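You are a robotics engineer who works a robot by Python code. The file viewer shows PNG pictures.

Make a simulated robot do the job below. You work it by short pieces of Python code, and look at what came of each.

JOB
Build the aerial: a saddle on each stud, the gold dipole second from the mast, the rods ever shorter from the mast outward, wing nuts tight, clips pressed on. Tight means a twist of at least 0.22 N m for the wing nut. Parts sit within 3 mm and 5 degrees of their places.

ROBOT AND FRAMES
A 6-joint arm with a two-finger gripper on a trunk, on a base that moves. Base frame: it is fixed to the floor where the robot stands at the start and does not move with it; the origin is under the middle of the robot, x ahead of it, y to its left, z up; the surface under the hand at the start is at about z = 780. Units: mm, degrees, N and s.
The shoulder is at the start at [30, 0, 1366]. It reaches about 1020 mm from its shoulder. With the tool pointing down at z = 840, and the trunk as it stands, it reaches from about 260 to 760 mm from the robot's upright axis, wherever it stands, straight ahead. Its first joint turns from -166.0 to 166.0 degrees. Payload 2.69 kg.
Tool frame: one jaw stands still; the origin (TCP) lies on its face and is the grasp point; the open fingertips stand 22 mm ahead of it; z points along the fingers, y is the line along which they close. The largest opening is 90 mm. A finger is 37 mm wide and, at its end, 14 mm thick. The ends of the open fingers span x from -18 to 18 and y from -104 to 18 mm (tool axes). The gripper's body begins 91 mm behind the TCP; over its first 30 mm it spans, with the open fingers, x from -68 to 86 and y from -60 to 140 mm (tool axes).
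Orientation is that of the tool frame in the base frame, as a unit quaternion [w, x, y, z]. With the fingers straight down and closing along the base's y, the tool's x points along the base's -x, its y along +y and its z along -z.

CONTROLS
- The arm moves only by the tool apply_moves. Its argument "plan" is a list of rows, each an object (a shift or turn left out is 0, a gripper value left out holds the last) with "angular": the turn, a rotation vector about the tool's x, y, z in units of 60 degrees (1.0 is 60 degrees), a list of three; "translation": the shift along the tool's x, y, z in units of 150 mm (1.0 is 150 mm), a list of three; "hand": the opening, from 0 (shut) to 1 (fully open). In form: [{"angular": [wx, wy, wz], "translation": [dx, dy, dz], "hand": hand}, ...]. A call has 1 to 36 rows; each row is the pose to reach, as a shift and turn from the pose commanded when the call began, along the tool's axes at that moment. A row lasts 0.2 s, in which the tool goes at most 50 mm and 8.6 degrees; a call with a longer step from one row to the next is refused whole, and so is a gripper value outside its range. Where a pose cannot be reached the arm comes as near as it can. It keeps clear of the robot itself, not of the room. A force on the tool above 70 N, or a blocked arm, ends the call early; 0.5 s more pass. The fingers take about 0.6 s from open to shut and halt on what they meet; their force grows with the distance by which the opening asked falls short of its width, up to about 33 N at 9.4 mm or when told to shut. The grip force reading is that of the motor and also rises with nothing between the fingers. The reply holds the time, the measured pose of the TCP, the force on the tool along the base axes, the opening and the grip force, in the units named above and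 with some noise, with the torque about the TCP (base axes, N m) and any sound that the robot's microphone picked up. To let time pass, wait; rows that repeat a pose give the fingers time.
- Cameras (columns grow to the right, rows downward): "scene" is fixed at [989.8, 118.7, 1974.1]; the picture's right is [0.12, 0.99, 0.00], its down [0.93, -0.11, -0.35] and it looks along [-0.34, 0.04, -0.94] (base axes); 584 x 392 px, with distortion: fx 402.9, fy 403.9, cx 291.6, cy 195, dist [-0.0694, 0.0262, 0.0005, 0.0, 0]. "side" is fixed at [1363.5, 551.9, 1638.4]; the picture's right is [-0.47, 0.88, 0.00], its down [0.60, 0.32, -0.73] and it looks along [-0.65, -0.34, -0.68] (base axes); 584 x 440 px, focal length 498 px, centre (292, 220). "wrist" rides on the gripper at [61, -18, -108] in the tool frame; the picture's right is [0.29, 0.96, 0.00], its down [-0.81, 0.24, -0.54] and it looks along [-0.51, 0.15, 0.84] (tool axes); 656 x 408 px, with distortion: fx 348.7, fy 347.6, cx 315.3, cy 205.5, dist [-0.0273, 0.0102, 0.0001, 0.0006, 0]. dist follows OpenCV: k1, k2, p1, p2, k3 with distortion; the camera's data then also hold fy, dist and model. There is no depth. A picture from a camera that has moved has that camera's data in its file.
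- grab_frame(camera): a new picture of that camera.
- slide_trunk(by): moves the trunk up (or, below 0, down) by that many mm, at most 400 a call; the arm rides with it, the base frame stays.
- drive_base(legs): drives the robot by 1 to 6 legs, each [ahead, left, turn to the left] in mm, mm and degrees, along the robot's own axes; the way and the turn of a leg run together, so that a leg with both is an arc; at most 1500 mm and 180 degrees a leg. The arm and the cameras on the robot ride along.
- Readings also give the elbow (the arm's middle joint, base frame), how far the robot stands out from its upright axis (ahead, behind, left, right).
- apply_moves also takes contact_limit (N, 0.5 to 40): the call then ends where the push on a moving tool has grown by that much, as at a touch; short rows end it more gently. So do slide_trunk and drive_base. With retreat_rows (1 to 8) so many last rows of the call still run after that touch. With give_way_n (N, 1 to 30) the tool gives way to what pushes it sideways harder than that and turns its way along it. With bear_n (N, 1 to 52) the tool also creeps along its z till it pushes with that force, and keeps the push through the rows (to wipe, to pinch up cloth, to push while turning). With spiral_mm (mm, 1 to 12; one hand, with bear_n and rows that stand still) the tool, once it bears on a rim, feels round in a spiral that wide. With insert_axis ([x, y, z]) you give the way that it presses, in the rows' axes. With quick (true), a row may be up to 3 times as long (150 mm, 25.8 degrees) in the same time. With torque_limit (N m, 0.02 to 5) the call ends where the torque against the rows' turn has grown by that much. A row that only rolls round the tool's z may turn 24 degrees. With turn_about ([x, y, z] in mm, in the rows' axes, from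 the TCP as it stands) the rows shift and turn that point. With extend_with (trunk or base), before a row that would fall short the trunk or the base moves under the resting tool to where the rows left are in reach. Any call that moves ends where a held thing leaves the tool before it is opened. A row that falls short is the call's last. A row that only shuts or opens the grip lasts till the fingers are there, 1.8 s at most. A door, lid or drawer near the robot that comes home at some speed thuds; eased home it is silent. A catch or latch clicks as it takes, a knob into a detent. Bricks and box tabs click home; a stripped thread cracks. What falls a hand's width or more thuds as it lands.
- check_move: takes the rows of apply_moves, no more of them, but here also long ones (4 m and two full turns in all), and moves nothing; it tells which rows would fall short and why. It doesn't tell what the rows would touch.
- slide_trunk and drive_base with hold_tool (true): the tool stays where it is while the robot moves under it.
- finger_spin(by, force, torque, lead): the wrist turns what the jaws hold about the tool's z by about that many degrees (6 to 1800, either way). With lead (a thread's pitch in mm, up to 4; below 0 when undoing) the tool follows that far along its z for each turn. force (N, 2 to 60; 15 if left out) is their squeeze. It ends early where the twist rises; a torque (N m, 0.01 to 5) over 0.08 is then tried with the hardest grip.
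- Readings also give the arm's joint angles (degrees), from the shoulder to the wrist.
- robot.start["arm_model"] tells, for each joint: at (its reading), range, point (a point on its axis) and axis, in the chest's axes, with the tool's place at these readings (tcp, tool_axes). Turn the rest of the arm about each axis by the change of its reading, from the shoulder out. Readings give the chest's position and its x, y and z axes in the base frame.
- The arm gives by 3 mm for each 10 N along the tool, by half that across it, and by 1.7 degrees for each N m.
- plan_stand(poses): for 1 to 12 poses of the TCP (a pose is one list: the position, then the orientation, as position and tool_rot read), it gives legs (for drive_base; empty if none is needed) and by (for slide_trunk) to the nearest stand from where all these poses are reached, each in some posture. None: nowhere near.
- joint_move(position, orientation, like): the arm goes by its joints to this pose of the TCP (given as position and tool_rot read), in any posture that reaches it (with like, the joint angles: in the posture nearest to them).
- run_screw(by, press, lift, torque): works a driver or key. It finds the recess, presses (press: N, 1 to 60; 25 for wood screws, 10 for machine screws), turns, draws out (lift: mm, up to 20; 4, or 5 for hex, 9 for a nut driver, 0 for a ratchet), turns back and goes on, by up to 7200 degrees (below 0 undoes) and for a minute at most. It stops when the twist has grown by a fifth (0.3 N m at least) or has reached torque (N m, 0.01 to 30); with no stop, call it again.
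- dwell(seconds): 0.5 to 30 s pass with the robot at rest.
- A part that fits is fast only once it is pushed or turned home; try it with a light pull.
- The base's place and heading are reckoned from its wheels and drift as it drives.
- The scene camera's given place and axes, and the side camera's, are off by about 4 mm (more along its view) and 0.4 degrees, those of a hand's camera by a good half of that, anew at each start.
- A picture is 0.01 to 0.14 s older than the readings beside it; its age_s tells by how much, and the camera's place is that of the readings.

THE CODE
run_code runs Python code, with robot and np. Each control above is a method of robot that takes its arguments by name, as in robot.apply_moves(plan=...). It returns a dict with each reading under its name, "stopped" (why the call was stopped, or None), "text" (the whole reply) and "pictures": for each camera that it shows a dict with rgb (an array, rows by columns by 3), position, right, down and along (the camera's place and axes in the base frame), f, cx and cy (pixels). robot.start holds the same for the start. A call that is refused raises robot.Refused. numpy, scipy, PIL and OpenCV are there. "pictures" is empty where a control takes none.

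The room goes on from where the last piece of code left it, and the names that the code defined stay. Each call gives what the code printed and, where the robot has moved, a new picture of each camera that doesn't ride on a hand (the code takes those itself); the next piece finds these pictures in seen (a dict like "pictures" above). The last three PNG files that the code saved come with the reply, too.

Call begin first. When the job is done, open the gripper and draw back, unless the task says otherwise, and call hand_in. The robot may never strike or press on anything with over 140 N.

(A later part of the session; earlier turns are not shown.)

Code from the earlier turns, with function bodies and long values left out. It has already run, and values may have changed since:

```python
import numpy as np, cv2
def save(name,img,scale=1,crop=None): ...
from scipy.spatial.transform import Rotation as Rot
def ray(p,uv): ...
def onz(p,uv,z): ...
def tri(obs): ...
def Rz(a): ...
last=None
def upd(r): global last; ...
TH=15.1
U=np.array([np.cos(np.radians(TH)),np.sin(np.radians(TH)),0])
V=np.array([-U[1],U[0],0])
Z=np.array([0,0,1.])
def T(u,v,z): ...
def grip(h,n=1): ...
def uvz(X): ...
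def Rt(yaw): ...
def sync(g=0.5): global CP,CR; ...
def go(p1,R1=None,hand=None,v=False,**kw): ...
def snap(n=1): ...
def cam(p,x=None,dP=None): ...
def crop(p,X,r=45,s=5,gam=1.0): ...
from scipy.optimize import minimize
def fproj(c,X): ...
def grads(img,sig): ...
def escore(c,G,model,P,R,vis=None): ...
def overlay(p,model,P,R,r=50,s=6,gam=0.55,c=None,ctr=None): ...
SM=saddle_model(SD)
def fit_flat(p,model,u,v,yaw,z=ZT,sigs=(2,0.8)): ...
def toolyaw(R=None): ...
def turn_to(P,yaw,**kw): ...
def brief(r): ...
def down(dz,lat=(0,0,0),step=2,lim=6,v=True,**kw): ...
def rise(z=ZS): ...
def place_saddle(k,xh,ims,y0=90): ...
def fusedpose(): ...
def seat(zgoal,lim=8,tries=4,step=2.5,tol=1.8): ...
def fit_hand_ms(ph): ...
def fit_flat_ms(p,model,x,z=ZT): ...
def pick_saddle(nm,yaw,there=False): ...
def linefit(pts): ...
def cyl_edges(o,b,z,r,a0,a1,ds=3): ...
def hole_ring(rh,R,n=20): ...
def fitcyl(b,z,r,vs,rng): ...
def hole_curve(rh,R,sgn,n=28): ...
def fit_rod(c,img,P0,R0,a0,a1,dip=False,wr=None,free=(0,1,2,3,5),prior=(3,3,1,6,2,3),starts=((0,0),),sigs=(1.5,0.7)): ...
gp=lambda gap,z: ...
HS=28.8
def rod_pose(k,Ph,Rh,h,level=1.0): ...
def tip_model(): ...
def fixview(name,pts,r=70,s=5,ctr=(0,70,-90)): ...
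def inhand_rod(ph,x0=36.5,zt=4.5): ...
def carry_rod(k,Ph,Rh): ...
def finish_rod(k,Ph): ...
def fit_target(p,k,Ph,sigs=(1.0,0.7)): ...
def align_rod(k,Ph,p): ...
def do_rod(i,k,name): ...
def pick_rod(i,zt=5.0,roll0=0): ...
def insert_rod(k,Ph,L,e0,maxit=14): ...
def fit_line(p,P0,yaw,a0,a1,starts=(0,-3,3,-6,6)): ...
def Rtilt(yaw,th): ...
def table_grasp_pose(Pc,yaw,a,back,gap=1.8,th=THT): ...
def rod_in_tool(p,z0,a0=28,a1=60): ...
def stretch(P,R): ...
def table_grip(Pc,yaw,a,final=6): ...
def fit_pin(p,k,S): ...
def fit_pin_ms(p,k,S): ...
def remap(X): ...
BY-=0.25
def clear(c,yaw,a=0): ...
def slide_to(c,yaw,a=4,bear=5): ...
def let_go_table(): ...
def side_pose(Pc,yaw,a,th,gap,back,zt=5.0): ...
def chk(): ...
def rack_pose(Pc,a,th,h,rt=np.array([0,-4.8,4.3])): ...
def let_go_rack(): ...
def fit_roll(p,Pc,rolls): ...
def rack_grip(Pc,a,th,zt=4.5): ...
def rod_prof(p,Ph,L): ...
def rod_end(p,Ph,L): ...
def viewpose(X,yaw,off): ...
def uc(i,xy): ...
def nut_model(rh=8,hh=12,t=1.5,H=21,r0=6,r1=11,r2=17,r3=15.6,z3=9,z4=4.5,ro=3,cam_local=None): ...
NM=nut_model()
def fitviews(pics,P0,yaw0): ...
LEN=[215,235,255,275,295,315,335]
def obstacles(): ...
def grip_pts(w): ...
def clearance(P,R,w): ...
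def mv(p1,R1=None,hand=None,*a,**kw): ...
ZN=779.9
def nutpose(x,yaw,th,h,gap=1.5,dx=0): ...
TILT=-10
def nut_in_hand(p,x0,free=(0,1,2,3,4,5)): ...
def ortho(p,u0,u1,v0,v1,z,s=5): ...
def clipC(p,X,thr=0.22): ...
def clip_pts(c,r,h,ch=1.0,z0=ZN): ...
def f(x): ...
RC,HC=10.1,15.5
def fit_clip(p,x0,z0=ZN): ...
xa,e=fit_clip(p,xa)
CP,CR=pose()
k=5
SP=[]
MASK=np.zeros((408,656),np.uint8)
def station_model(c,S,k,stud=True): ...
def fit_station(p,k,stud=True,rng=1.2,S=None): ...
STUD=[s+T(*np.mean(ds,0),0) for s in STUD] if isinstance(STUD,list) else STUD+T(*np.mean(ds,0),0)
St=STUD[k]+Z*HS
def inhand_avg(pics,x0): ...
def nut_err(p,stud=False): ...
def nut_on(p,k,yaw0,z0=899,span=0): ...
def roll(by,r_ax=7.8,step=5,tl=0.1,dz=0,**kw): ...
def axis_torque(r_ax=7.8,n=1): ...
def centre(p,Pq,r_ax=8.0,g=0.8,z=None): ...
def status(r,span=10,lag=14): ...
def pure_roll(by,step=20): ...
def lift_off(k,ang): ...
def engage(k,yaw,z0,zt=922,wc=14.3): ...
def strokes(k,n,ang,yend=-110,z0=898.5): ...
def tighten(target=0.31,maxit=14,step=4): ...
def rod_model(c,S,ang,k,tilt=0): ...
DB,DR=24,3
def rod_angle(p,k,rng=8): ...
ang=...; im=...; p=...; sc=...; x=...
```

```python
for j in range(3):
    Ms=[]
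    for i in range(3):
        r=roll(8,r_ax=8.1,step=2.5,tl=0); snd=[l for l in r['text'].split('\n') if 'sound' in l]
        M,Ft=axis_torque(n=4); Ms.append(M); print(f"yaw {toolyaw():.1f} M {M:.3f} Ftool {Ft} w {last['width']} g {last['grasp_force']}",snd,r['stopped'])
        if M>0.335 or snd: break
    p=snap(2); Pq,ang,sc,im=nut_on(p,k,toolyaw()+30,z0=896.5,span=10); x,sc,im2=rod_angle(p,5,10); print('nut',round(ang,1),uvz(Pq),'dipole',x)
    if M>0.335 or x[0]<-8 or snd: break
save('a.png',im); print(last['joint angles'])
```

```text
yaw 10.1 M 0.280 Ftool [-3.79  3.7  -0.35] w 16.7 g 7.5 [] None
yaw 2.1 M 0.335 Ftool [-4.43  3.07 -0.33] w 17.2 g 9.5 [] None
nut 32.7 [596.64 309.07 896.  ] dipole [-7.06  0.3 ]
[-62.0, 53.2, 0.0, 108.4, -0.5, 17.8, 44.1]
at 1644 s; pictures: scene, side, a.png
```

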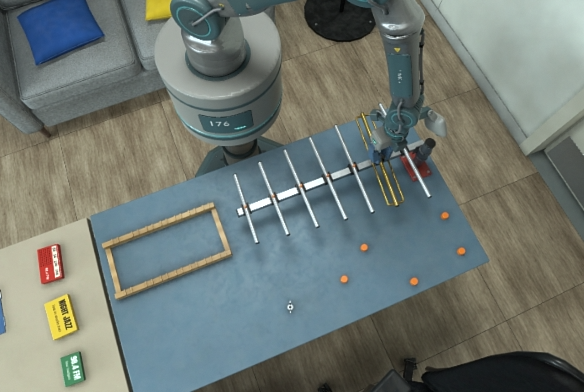

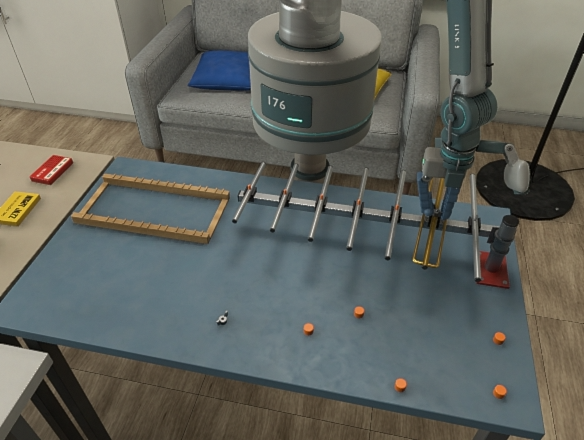

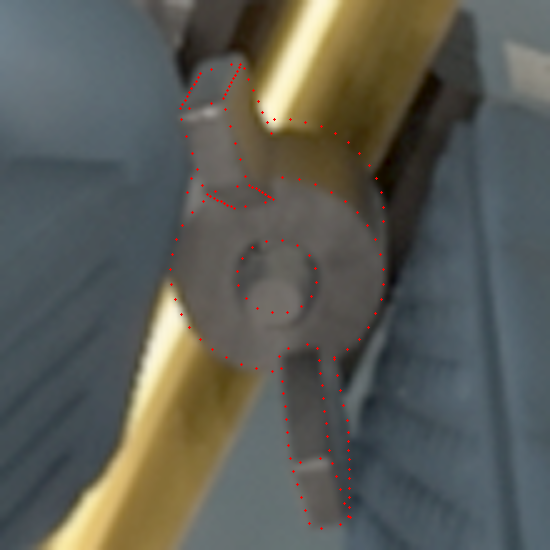

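```python
for i in range(2):
    r=roll(7,r_ax=8.1,step=2.5,tl=0); snd=[l for l in r['text'].split('\n') if 'sound' in l]
    M,Ft=axis_torque(n=5); print(f"yaw {toolyaw():.1f} M {M:.3f} Ftool {Ft} w {last['width']} g {last['grasp_force']}",snd,r['stopped'])
    if M>0.335 or snd: break
ang=toolyaw()+30
lift_off(k,ang)
P,R=viewpose(St,0,(25,-12,55)); go(P,R)
p=snap(3); x,sc,im2=rod_angle(p,5,10); Pq,ang,sc,im=nut_on(p,k,ang,z0=896.5,span=10); print('nut',round(ang,1),uvz(Pq),'dipole',x)
xs,sc=fit_flat(p,SM,*uvz(STUD[5])[:2],-2,z=STUD[5][2]-10,sigs=(1.2,0.8)); print('saddle',xs,sc)
save('a.png',im2); save('b.png',overlay(p,SM,T(xs[0],xs[1],STUD[5][2]-10),Rz(TH+xs[2]),55,6,0.6))
```

```text
yaw -4.9 M 0.324 Ftool [-9.23  3.12 -0.09] w 17.4 g 10.2 [] None
yaw -11.9 M 0.635 Ftool [-6.79  4.01 -0.63] w 18.8 g 14.6 [] None
nut 24.7 [596.59 308.73 896.31] dipole [-5.43 -0.08]
saddle [596.76 308.18  -3.61] 5.705349799036883
at 1657 s; pictures: scene, side, a.png, b.png
```

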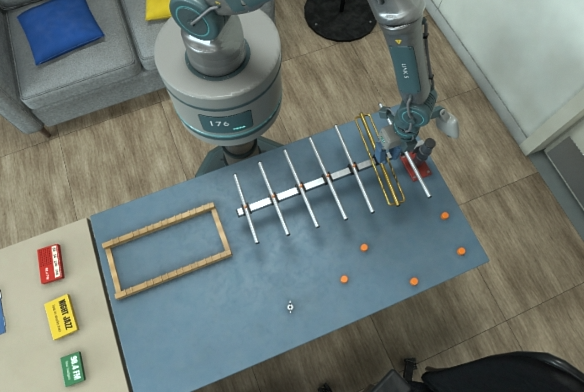

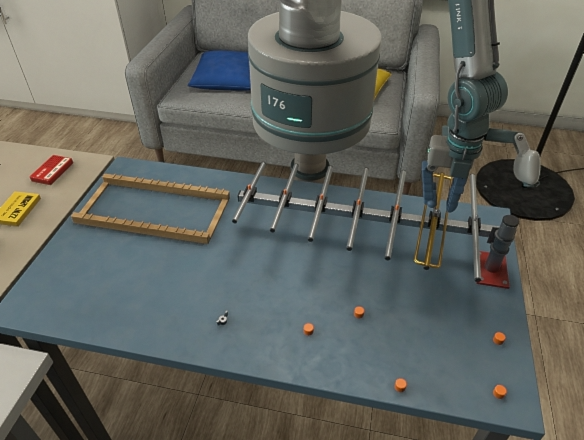

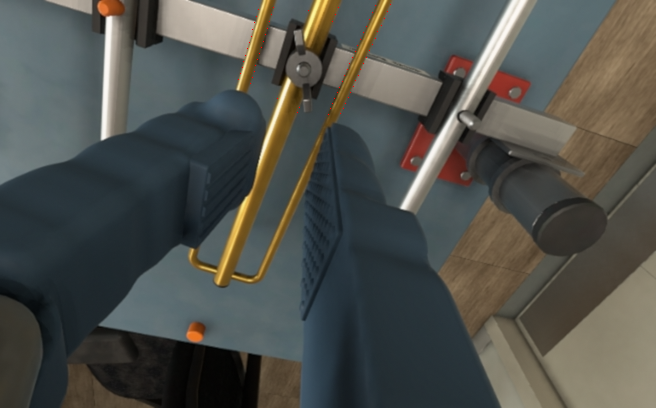

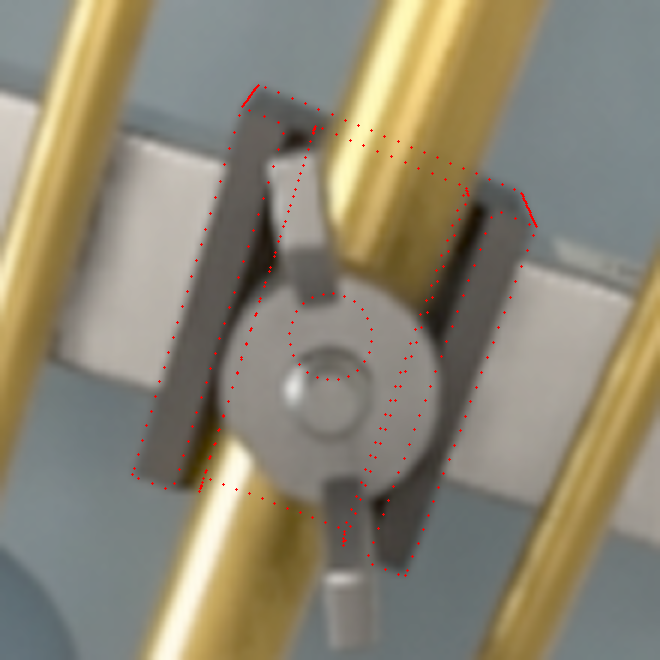

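```python
GUARD=True
nut5_before=ang
RR=120
def tube_v(angd,r): return uvz(STUD[5])[1]+r*np.tan(np.radians(angd+BY))-27/np.cos(np.radians(angd))
u0=uvz(STUD[5])[0]+RR; v0=tube_v(-5.5,RR+18.5); print(u0,v0)
mv(CP*[1,1,0]+Z*985,hand=0); turn_to(T(u0,v0-5,985),180); go(T(u0,v0-5,945))
p=snap(2); print(rod_angle(p,5,10)[:2]); save('a.png',p['rgb'])
GUARD=False
r=mv(T(u0,v0-5,909.5),step=4,contact_limit=4,v=True)
p=snap(2); print(rod_angle(p,5,10)[:2]); save('b.png',p['rgb'])
```

```text
716.545847561169 268.07691855725375
(array([-4.95, -3.23]), np.float64(5.79376704926197))
t=1668.8 uvz=(716.5,262.9,908.2) Fuvz=(-0.7,-1.1,0.2) M=[-0.01, 0.0, -0.01] w=0.1 g=23.3
(array([-7.35,  2.61]), np.float64(5.520724756106112))
at 1669 s; pictures: scene, side, a.png, b.png
```

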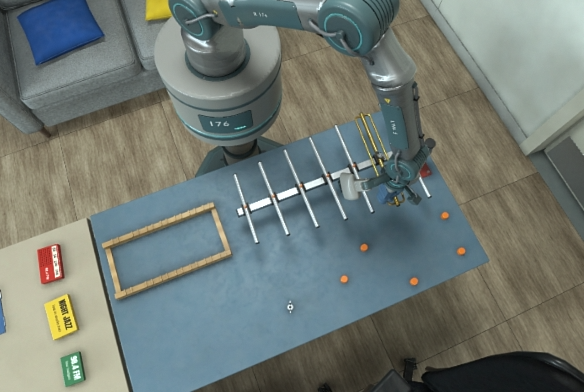

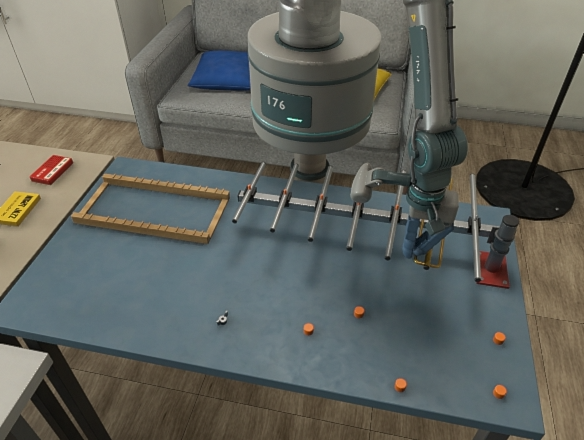

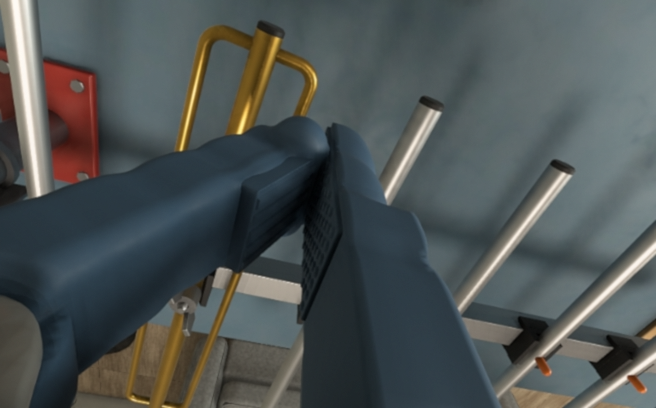

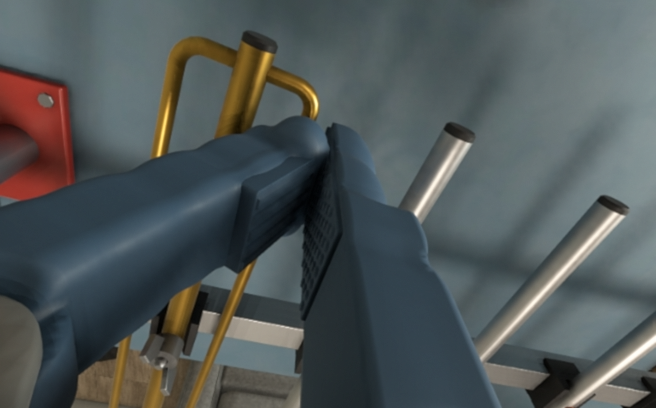

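```python
def end_v(p,k,sgn=1,guess=None):
    """v of the rod's axis 12..24 mm from its end, by its two outline edges"""
    c=cam(p); G=grads(p['rgb'],0.8); S0=STUD[k]+Z*10.4; L=LEN[k]/2; best=None
    for a in np.arange(-8,8,0.05):
        Rb=Rz(TH+BY+a); o=Rb.T@(c['position']-S0)
        E=np.vstack([cyl_edges(o,0,0,5.9,sgn*(L-22),sgn*(L-12),1),cyl_edges(o,0,0,5.9,sgn*(L-5),sgn*(L-2),1)])
        s=escore(c,G,([],E),S0,Rb,np.ones(len(E),bool))
        if best is None or s>best[0]: best=(s,a)
    return best[1]
print('start',end_v(p,5)); pics=[p]
for i in range(9):
    r=mv(CP+V*1.5,step=0.5,contact_limit=9); p=snap(2); pics.append(p)
    a=end_v(p,5); print(f"v {uvz(p['P'])[1]:.1f} F {uvz(last['mean force'])} dipole {a:.2f}",[l for l in r['text'].split('\n') if 'sound' in l])
    if a>-3.2 or abs(uvz(last['mean force'])[1])>8: break
Nn=STUD[5]+Z*28
save('a.png',np.hstack([crop(q,Nn,40,6,0.7) for q in (pics[0],pics[-1])])); save('b.png',p['rgb'])
```

```text
start -6.200000000000006
v 264.1 F [-0.13  0.12  0.28] dipole -6.15 []
v 266.1 F [-0.21  0.51  0.05] dipole -6.05 []
v 268.5 F [-0.02  0.11  0.57] dipole -6.00 []
v 269.8 F [ 0.04  0.15 -0.08] dipole -5.50 []
v 269.7 F [ 0.17 -0.17  0.04] dipole -5.55 []
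v 272.7 F [-0.18 -0.28 -0.05] dipole -4.35 []
v 275.1 F [ 0.23  0.35 -0.23] dipole -3.35 []
v 276.3 F [ 0.01 -0.05 -0.49] dipole -2.85 []
at 1683 s; pictures: scene, side, a.png, b.png
```

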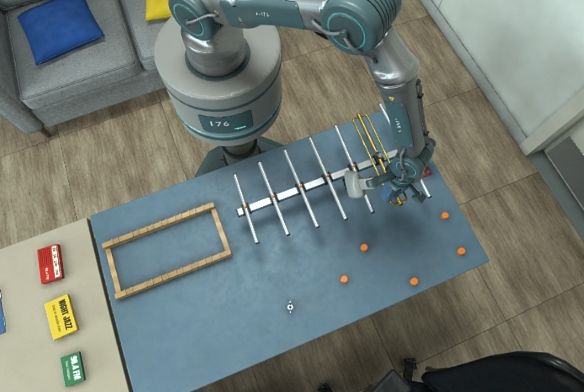

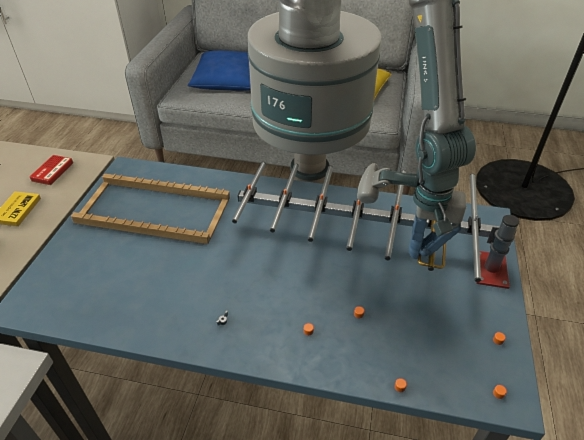

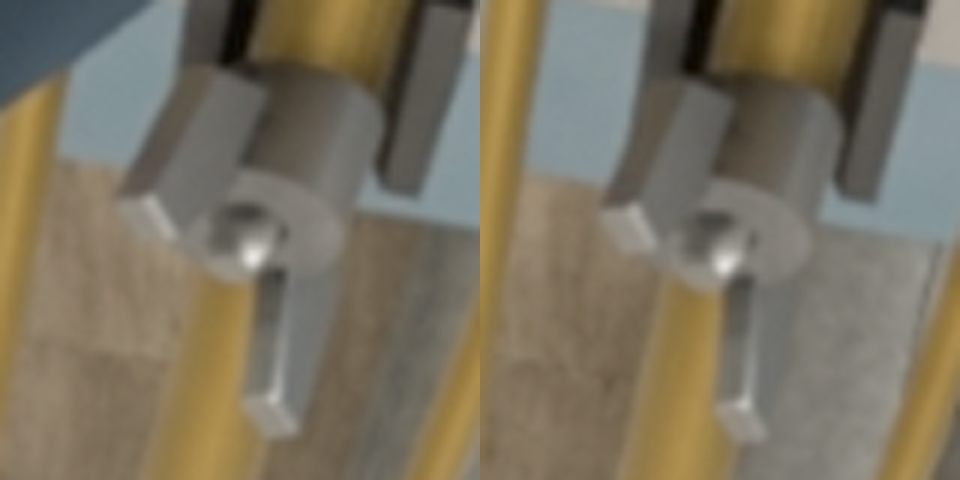

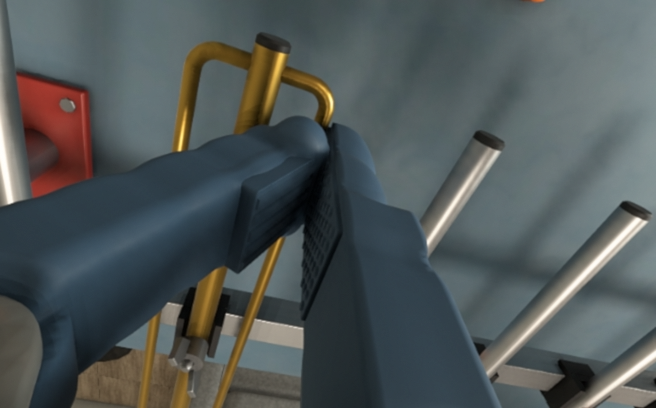

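```python
for i in range(6):
    r=mv(CP+V*1.5,step=0.5,contact_limit=9); F1=uvz(r['force']); p=snap(2)
    a=end_v(p,5); print(f"v {uvz(p['P'])[1]:.1f} F {F1} {uvz(last['mean force'])} dipole {a:.2f}")
    if a>-0.5 or abs(uvz(last['mean force'])[1])>8: break
mv(CP-V*4,step=1,contact_limit=5); p=snap(2); print('released',end_v(p,5))
mv(CP*[1,1,0]+Z*965,step=8,contact_limit=5); GUARD=True; sync(1)
P,R=viewpose(St,0,(25,-12,55)); turn_to(P+Z*15,0); go(P,R,hand=20.5/90)
p=snap(3); x,sc,im2=rod_angle(p,5,10); Pq,ang,sc,im=nut_on(p,k,25,z0=896.5,span=10); print('nut',round(ang,1),uvz(Pq),'dipole',x)
xs,sc=fit_flat(p,SM,*uvz(STUD[5])[:2],0,z=STUD[5][2]-10,sigs=(1.2,0.8)); print('saddle',xs,sc)
save('a.png',im2); save('b.png',im)
```

```text
v 277.5 F [ 0.05  0.19 -0.2 ] [-0.17 -0.1   0.01] dipole -2.35
v 278.3 F [ 0.04 -0.22 -0.3 ] [-0.07 -0.48 -0.06] dipole -2.05
v 279.0 F [-0.7  -1.05  0.7 ] [-0.07  0.07  0.34] dipole -1.65
v 280.8 F [-0.55  0.67 -0.3 ] [ 0.01  0.02 -0.27] dipole -0.90
v 283.6 F [-0.1   0.03 -0.6 ] [ 0.25  0.16 -0.45] dipole 0.45
released 0.4999999999999698
nut 26.4 [595.47 308.69 896.27] dipole [ 0.95 -0.08]
saddle [595.93 308.14   1.12] 5.779638534287427
at 1704 s; pictures: scene, side, a.png, b.png
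```

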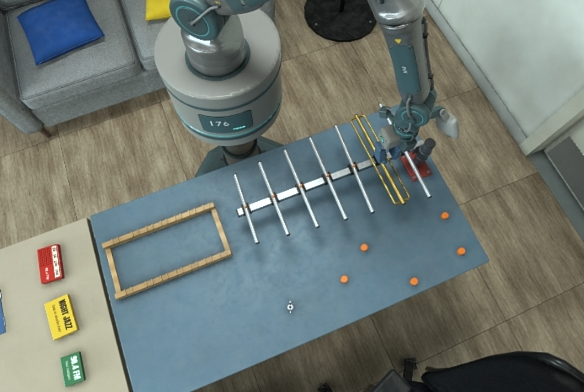

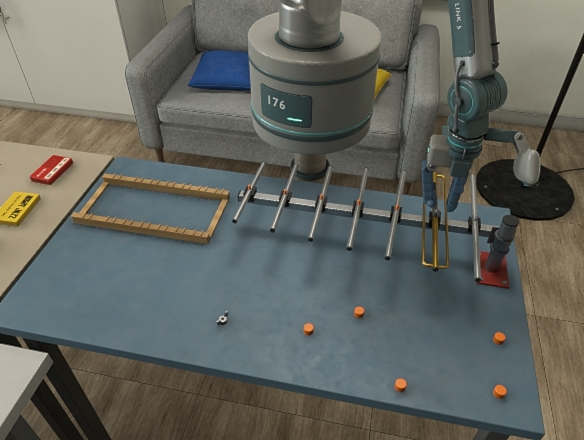

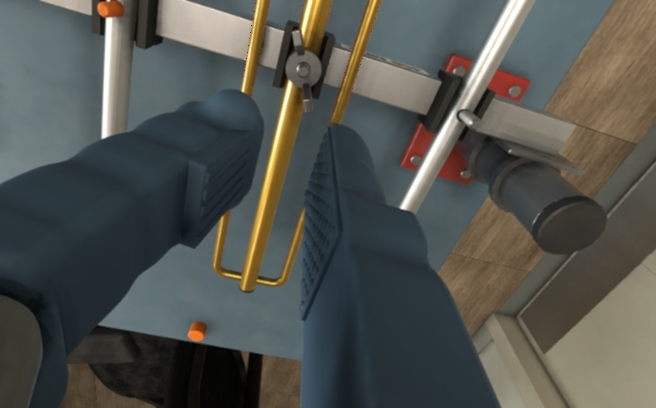

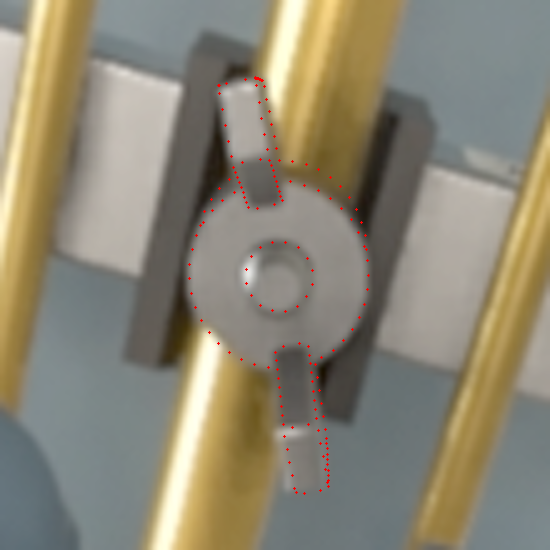

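```python
GUARD=False
ang=engage(k,26,896.3)
r=roll(18,r_ax=8.1,step=4,tl=0)
for i in range(9):
    r=roll(2.5,r_ax=8.1,step=1.25,tl=0); snd=[l for l in r['text'].split('\n') if 'sound' in l]
    M,Ft=axis_torque(n=3); p=snap(2); Pq,ang,sc,im=nut_on(p,k,25,z0=896.3)
    print(f"yaw {toolyaw():.1f} nut {ang:.1f} M {M:.3f} Ftool {Ft} w {last['width']} g {last['grasp_force']}",snd,r['stopped'])
    if M>0.37 or snd: break
lift_off(k,ang)
P,R=viewpose(St,0,(25,-12,55)); go(P,R); GUARD=True
p=snap(3); x,sc,im2=rod_angle(p,5,10); Pq,ang,sc,im=nut_on(p,k,25,z0=896.5,span=10); print('nut',round(ang,1),uvz(Pq),'dipole',x)
save('a.png',p['rgb'])
```

```text
above: nut [596.31 308.51 896.11] 25.0 5.64
yaw 5.5 nut 25.1 M 0.020 Ftool [-1.35  2.13 -0.54] w 14.1 g 0.6 [] None
yaw 3.0 nut 24.9 M 0.045 Ftool [ 1.13  4.36 -0.63] w 14.2 g 1.6 [] None
yaw 0.5 nut 25.5 M 0.145 Ftool [-1.48  2.73 -0.86] w 15.5 g 4.3 [] None
yaw -2.0 nut 23.8 M 0.232 Ftool [ 1.08  4.92 -0.1 ] w 15.5 g 4.9 [] None
yaw -4.5 nut 22.9 M 0.367 Ftool [2.12 3.4  0.07] w 16.6 g 8.4 [] None
yaw -7.0 nut 22.8 M 0.533 Ftool [5.49 6.04 0.1 ] w 17.6 g 12.2 [] None
nut 25.0 [595.86 308.34 896.36] dipole [ 0.39 -0.37]
at 1735 s; pictures: scene, side, a.png
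```

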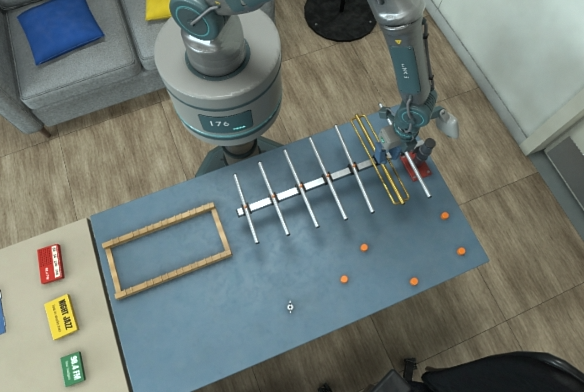

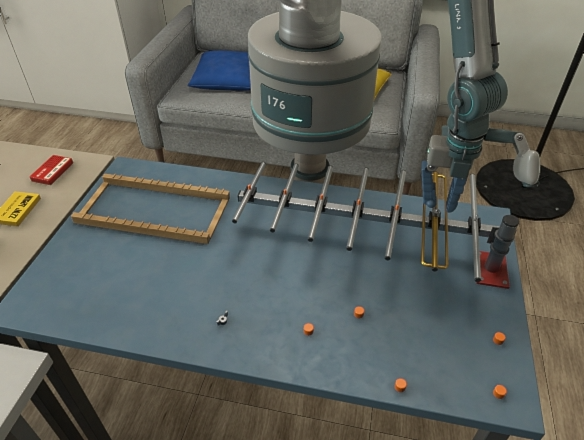

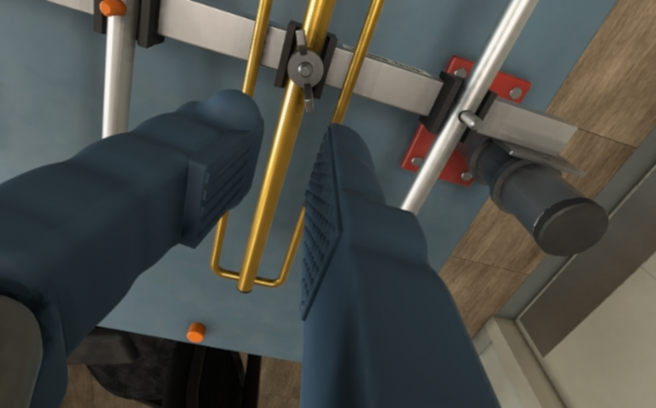

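```python
X,res=tri([(cam(SP[1]),(1234-656,231)),(cam(SP[2]),(195,719-408))]); print('mast top',uvz(X),res,'rel stud6',uvz(X-STUD[6]))
for xy in((1234-656-37,231),(1234-656+37,228),(1234-656,258),(1234-656,203)): print(np.linalg.norm(onz(cam(SP[1]),xy,X[2])-X))
MAST=X
save('b.png',cv2.resize(SP[1]['rgb'][40:280,380:656],None,fx=3,fy=3,interpolation=cv2.INTER_CUBIC))
rise(985)
xm=np.array([891.1,-97.3,-20.1]); yaw=xm[2]
P,R=nutpose(xm,yaw,TILT,28)
mv(T(800,100,985),Rt(yaw),hand=24/90); go(P*[1,1,0]+Z*900,R); go(P,R)
p=snap(3); xm,sc=fit_flat_ms(p,NM,xm,z=ZN); print(xm,sc)
save('a.png',overlay(p,NM,T(xm[0],xm[1],ZN),Rz(TH+xm[2]),70,5,0.7))
```

```text
mast top [625.75 455.53 931.24] [0.77 0.77] rel stud6 [29.39 62.29 49.64]
18.11499380740586
19.147133483973654
20.464723053987466
17.003233427209096
[891.24 -97.18 -19.95] 5.6464533048615895
at 1743 s; pictures: scene, side, b.png, a.png
```

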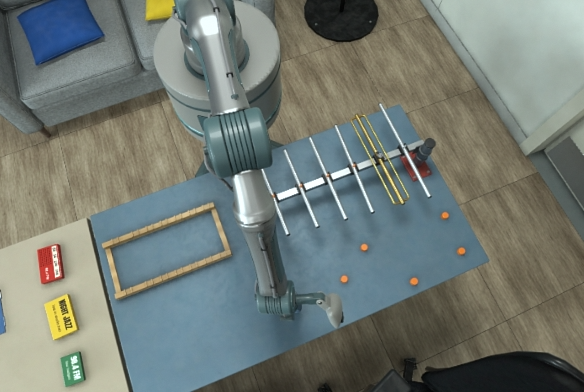

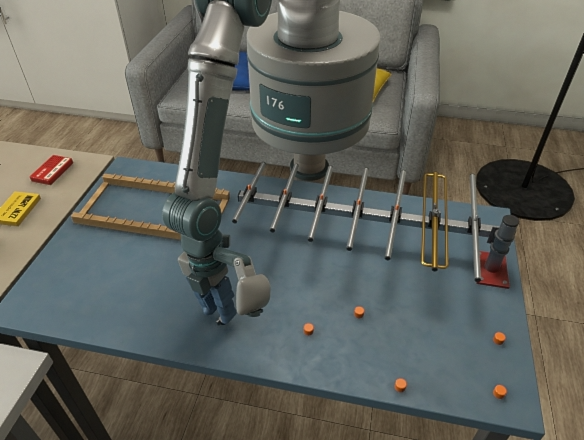

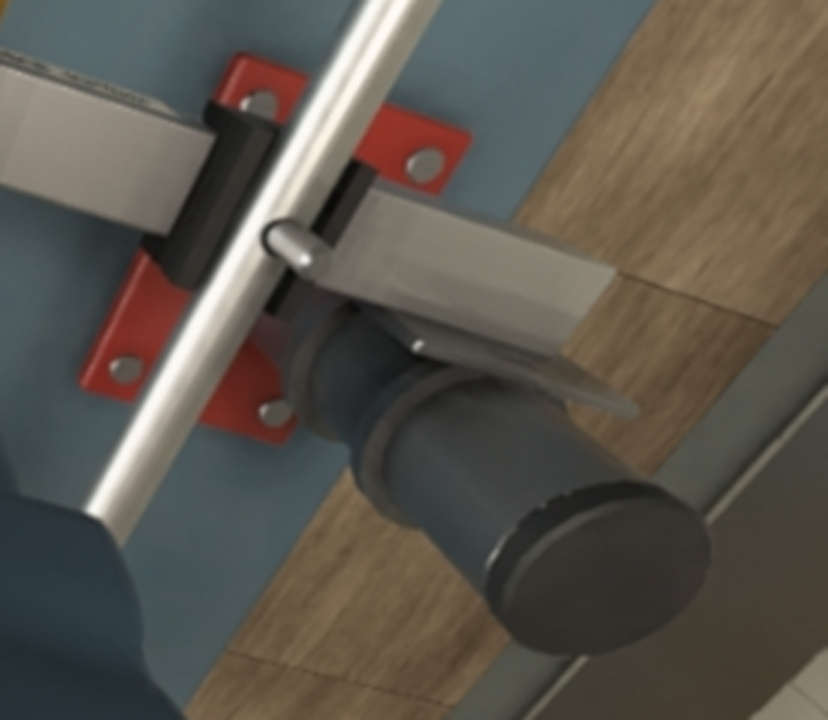

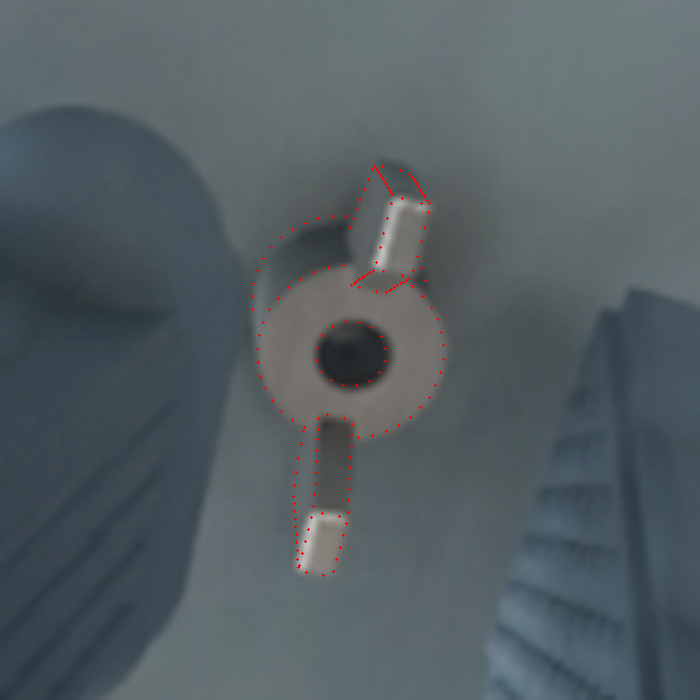

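```python
TILT=-11.5
P,R=nutpose(xm,yaw,TILT,7,gap=2)
r=mv(P,R,hand=22.5/90,step=5,contact_limit=3,v=True)
p=snap(3); xm,sc=fit_flat_ms(p,NM,xm,z=ZN); print(xm,sc)
P,R=nutpose(xm,yaw,TILT,0,gap=1.5); e=(P-p['P'])*[1,1,0]; print('to go',uvz(e),'z goal',P[2])
r=down(p['P'][2]-P[2]+2,e,step=1.0,lim=2)
r=down(1.0,step=0.5,lim=2)
p=snap(3); print(brief(last),uvz(p['P']))
xm2,sc=fit_flat_ms(p,NM,xm,z=ZN); ht=p['R'].T@(T(xm2[0],xm2[1],ZN+12)-p['P']); print(xm2,sc,'hub top in tool',ht)
assert abs(ht[0])<2.5 and -11<ht[1]<-7.3 and ht[2]<9.5
for w in(19.3,16,10.5):
    r=grip(w/90); print(brief(r))
r=mv(CP+Z*5,step=1.5,v=True)
p=snap(3); xh,sc,Pn,Rn,im=nut_in_hand(p,[0,-7,8.8,12,0,0]); print(xh,sc)
upd(robot.dwell(seconds=2)); p=snap(3); xh,sc,Pn,Rn,im=nut_in_hand(p,xh); print(xh,sc,brief(last))
save('a.png',im)
```

```text
t=1744.3 uvz=(892.6,-89.4,805.8) Fuvz=(-0.5,0.0,-0.5) M=[0.01, 0.02, 0.01] w=22.4 g=0.1
[890.88 -97.86 -18.78] 5.3258872195324845
to go [ 0.81 -1.24  0.  ] z goal 801.4583435016582
t=1747.1 uvz=(893.3,-91.4,802.1) Fuvz=(-0.0,-0.1,0.9) M=[-0.04, 0.0, 0.01] w=21.9 g=0.1 STOP:stopped in row 9: the force on the tool changed by as much as was aske
t=1747.8 uvz=(893.3,-91.4,802.1) Fuvz=(-0.3,0.6,1.8) M=[-0.06, 0.0, -0.02] w=21.9 g=0.0
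t=1748.3 uvz=(893.3,-91.4,802.1) Fuvz=(0.2,0.8,1.1) M=[-0.01, 0.0, -0.02] w=21.9 g=0.0 [893.55 -91.21 802.75]
[892.06 -96.83 -20.46] 5.158182696215279 hub top in tool [-0.51 -7.83  9.49]
t=1748.9 uvz=(893.4,-91.3,802.0) Fuvz=(-0.4,-0.1,1.5) M=[-0.05, 0.02, 0.03] w=18.7 g=0.2
t=1749.5 uvz=(893.4,-91.3,802.0) Fuvz=(0.0,-0.0,1.4) M=[0.02, -0.02, 0.04] w=15.7 g=0.0
t=1750.1 uvz=(893.5,-91.1,802.0) Fuvz=(0.0,0.3,1.6) M=[0.01, -0.05, 0.02] w=14.1 g=15.5
t=1751.2 uvz=(893.5,-92.3,807.0) Fuvz=(-0.4,0.4,-0.1) M=[0.0, 0.0, -0.02] w=14.1 g=15.0
[-0.43 -6.61  9.03 11.26 -1.1   0.76] 4.765289567341798
[-0.46 -6.6   9.07 11.26 -1.26  0.77] 4.751266573288167 t=1754.2 uvz=(893.6,-92.3,806.9) Fuvz=(0.1,0.1,-0.1) M=[-0.01, 0.0, 0.0] w=14.1 g=15.3
at 1754 s; pictures: scene, side, a.png
```

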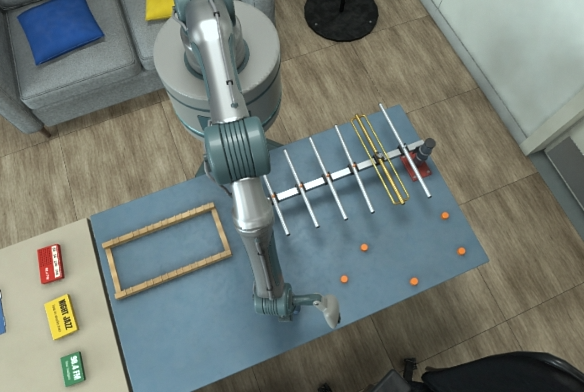

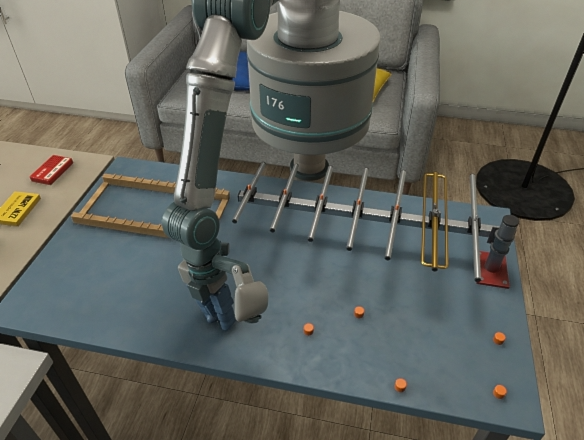

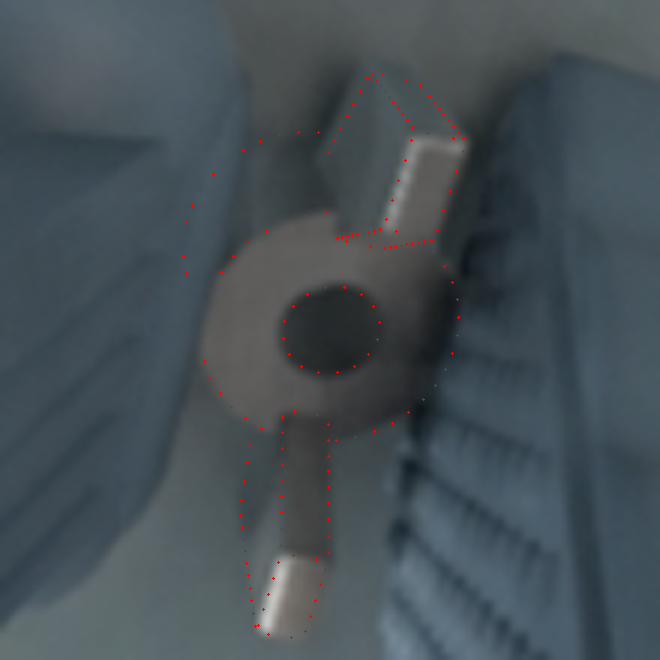

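```python
yaw=-20; R=Rtilt(yaw,-11.5); yh=Rt(yaw)[:,1]; xhd=Rt(yaw)[:,0]
mv(CP*[1,1,0]+Z*836,step=6)
tgt=T(*xa,ZN+HC)+yh*4.5; P=tgt-R@Pn
mv(P+Z*18-xhd*24,R,step=15); sync(0.8); go(P+Z*14-xhd*22,R)
p=snap(2); xa,e=fit_clip(p,xa); print(xa,e); save('b.png',p['rgb'])
assert e<0.8
xh,sc,Pn,Rn,im=nut_in_hand(p,xh); print(xh,sc)
tgt=T(*xa,ZN+HC)+yh*4.5; P=tgt-R@Pn
go(P+Z*4,R)
p=snap(2); print('nut bottom rel. target',uvz(p['P']+p['R']@Pn-tgt))
for i in range(3):
    r=down(4.5 if i==0 else 2,(tgt-p['P']-p['R']@Pn)*[1,1,0]*0.6,step=0.6,lim=2)
    p=snap(3); print(brief(last),'nut bottom rel. target',uvz(p['P']+p['R']@Pn-tgt))
    if last['mean force'][2]>0.8: break
x2,sc,Pn,Rn,im=nut_in_hand(p,xh); print(x2,sc)
save('a.png',im)
```

```text
[876.66  79.23] 0.5457516074420503
[-0.81 -6.63  9.68 11.3  -1.45  0.34] 4.847551459186196
nut bottom rel. target [ 0.33 -0.12  3.84]
t=1764.2 uvz=(878.8,89.6,818.0) Fuvz=(-0.4,0.0,-0.4) M=[-0.01, -0.01, -0.01] w=14.1 g=15.0
t=1764.7 uvz=(878.9,89.5,818.3) Fuvz=(-0.2,-0.0,0.2) M=[0.0, 0.01, -0.01] w=14.1 g=15.0 nut bottom rel. target [ 0.69  1.39 -0.22]
t=1766.3 uvz=(879.2,88.8,816.3) Fuvz=(0.0,0.4,-0.8) M=[-0.01, 0.0, -0.03] w=14.1 g=14.4 STOP:stopped in row 5: the force on the tool changed by as much as was aske
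t=1766.8 uvz=(879.2,88.8,816.4) Fuvz=(-0.1,0.2,-0.5) M=[-0.01, -0.03, -0.03] w=14.1 g=14.9 nut bottom rel. target [ 0.33  0.56 -2.26]
t=1767.8 uvz=(879.2,88.8,816.1) Fuvz=(0.7,0.2,1.2) M=[0.0, -0.02, 0.01] w=14.1 g=14.5 STOP:stopped in row 2: the force on the tool changed by as much as was aske
t=1768.3 uvz=(879.2,88.8,816.1) Fuvz=(0.0,-0.1,0.9) M=[0.01, -0.02, 0.0] w=14.1 g=15.3 nut bottom rel. target [ 0.34  0.56 -2.56]
[-0.56 -6.52  9.35 10.79 -1.41  0.72] 4.8116163618526855
at 1768 s; pictures: scene, side, b.png, a.png
```

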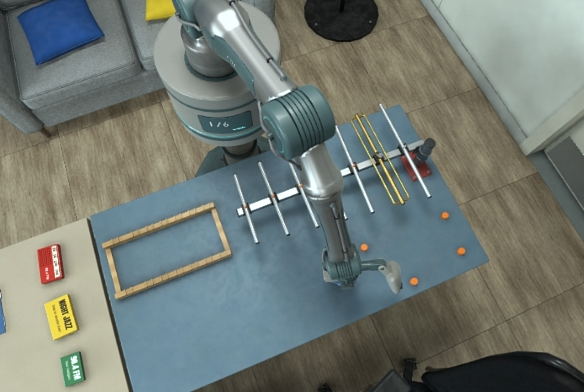

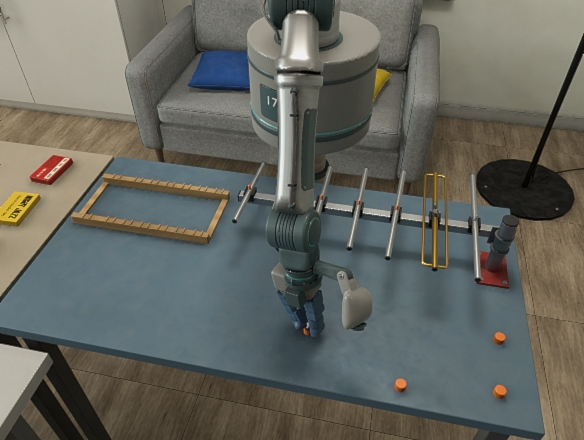

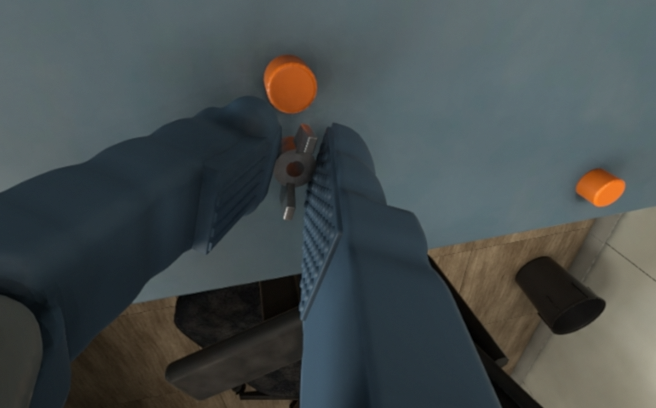

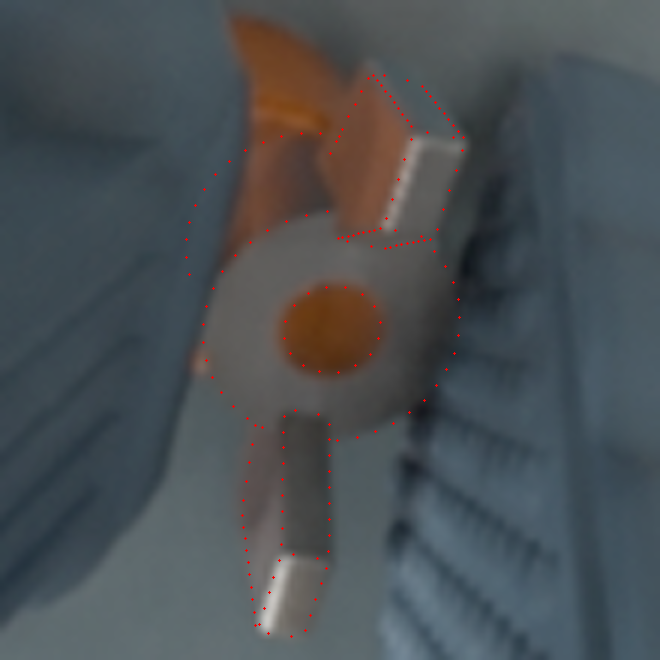

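```python
zc=(p['P']+p['R']@Pn)[2]+0.7
r=grip(20.5/90); r=mv(CP+yh*2.2,step=1,contact_limit=3,v=True)
K=CP+CR@np.array([0,0,10.5]); R=Rt(yaw)
r=mv(K-R@np.array([0,0,10.5]),R,astep=2.5,contact_limit=3,v=True)
p=snap(3)
xn,sc=fit_flat_ms(p,NM,(tgt@U,tgt@V,yaw),z=zc-0.5); nb=p['R'].T@(T(xn[0],xn[1],zc)-p['P']); print(xn,sc,zc,'nut bottom in tool',nb)
im0=overlay(p,NM,T(xn[0],xn[1],zc-0.5),Rz(TH+xn[2]),55,6,0.7)
assert abs(nb[0])<3 and -12<nb[1]<-7.5
r=down(nb[2]-16.3,(p['R']@np.array([nb[0],nb[1]+9,0]))*[1,1,0]*0.7,step=1,lim=2.5)
p=snap(2); xn,sc=fit_flat_ms(p,NM,xn,z=zc-0.5); nb=p['R'].T@(T(xn[0],xn[1],zc)-p['P']); print(xn,sc,'nut bottom in tool',nb)
assert nb[2]<18
for w in(16.8,10.5,7):
    r=grip(w/90); print(brief(r))
r=mv(CP+Z*8,step=2,v=True)
p=snap(3); xh,sc,Pn,Rn,im=nut_in_hand(p,[0,-7.0,4.8,1,0,0]); print(xh,sc,Pn,brief(last))
save('a.png',np.hstack([im0,im]))
```

```text
t=1770.3 uvz=(878.9,90.0,816.2) Fuvz=(-0.7,-0.3,-0.3) M=[-0.04, 0.03, 0.0] w=20.4 g=0.1
t=1772.0 uvz=(880.6,91.4,816.3) Fuvz=(-1.1,-0.1,-0.2) M=[0.0, 0.0, -0.01] w=20.4 g=0.0
[877.59  83.1  -20.77] 5.397454656570879 793.8831442846833 nut bottom in tool [-0.8  -9.09 22.63]
t=1774.4 uvz=(881.3,91.2,808.8) Fuvz=(-0.7,-0.0,0.1) M=[-0.01, -0.01, -0.03] w=20.4 g=0.0
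[877.36  82.7  -20.6 ] 5.54464478080035 nut bottom in tool [-0.02 -9.14 16.02]
t=1775.5 uvz=(881.2,91.3,809.2) Fuvz=(-0.1,-0.4,0.3) M=[0.0, 0.02, -0.02] w=16.4 g=0.0
t=1776.3 uvz=(881.4,91.6,809.1) Fuvz=(0.2,-0.2,0.4) M=[-0.02, 0.05, -0.01] w=14.6 g=14.6
t=1777.0 uvz=(881.3,91.6,809.2) Fuvz=(-0.0,0.5,0.1) M=[0.0, 0.0, -0.02] w=14.3 g=33.2
t=1778.0 uvz=(880.4,92.4,817.7) Fuvz=(0.3,0.5,-0.8) M=[0.02, 0.01, 0.0] w=14.3 g=33.8
[ 0.48 -6.77  3.71  0.81 -0.96  0.83] 5.298082763721131 [ 0.28 -6.95 15.71] t=1778.5 uvz=(880.3,92.5,817.4) Fuvz=(-0.0,-0.4,0.2) M=[-0.01, 0.03, 0.0] w=14.3 g=32.6
at 1779 s; pictures: scene, side, a.png
```

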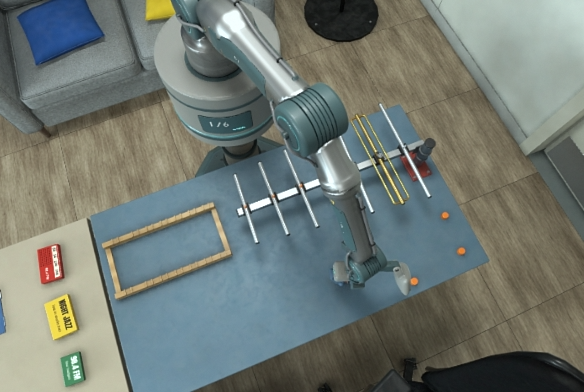

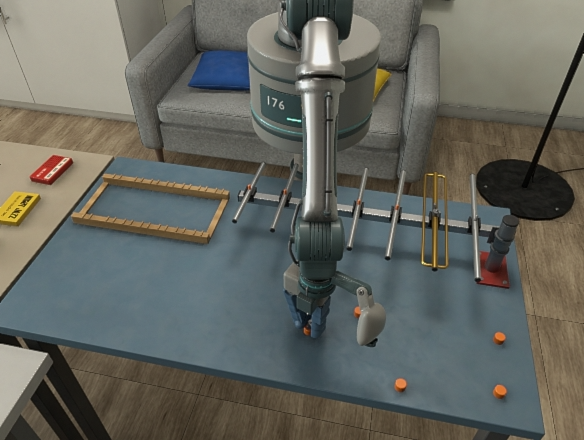

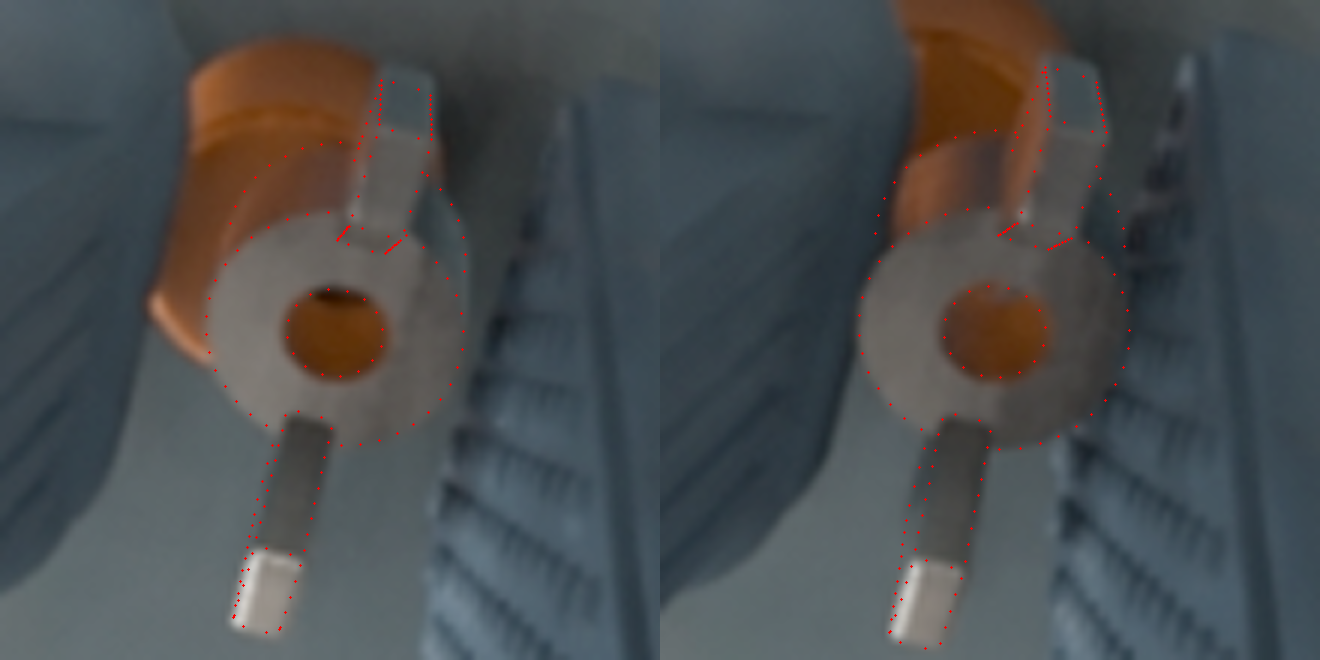

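```python
o_,v_=ray(cam(SP[1]),(519,155.3)); 
for du in(10,12,14): t=(uvz(STUD[6])[0]+du-o_@U)/(v_@U); print('plate corner',uvz(o_+t*v_-STUD[6]),(o_+t*v_)[2])
k=6; St=STUD[k]+Z*HS
mv(CP*[1,1,0]+Z*985,step=20)
P,R=viewpose(St,0,(22,-7,58)); go(P*[1,1,0]+Z*985,R); go(P,R)
p=snap(3); d,sc,im0=fit_station(p,k); print(d,sc,'rod',rod_angle(p,6)[:2]); p6=p
o=inhand_avg([p],xh)
Pn=np.array([0.1,-7.0,16.0])
GUARD=False
R=Rt(0); P=St+T(*d,0)*0.5-R@Pn
go(P+Z*25,R); go(P+Z*5,R); p=snap(3); e,d,im=nut_err(p); print('to go',e,d)
save('a.png',np.hstack([im0,im])); save('b.png',p['rgb'])
```

```text
plate corner [10.   32.54 19.17] 900.7721796643594
plate corner [12.   38.68 10.88] 892.4775486735552
plate corner [14.   44.83  2.58] 884.1829176827512
[-0.41  1.37] 6.984318110533593 rod (array([-1.36,  1.42]), np.float64(6.69413357392191))
  in hand [-0.48 -6.68  5.36  1.42 -2.   -0.47] 5.13 [-0.9  -6.98 17.35]
to go [-0.65  0.09 -4.51] [-0.28  0.33]
at 1789 s; pictures: scene, side, a.png, b.png
```

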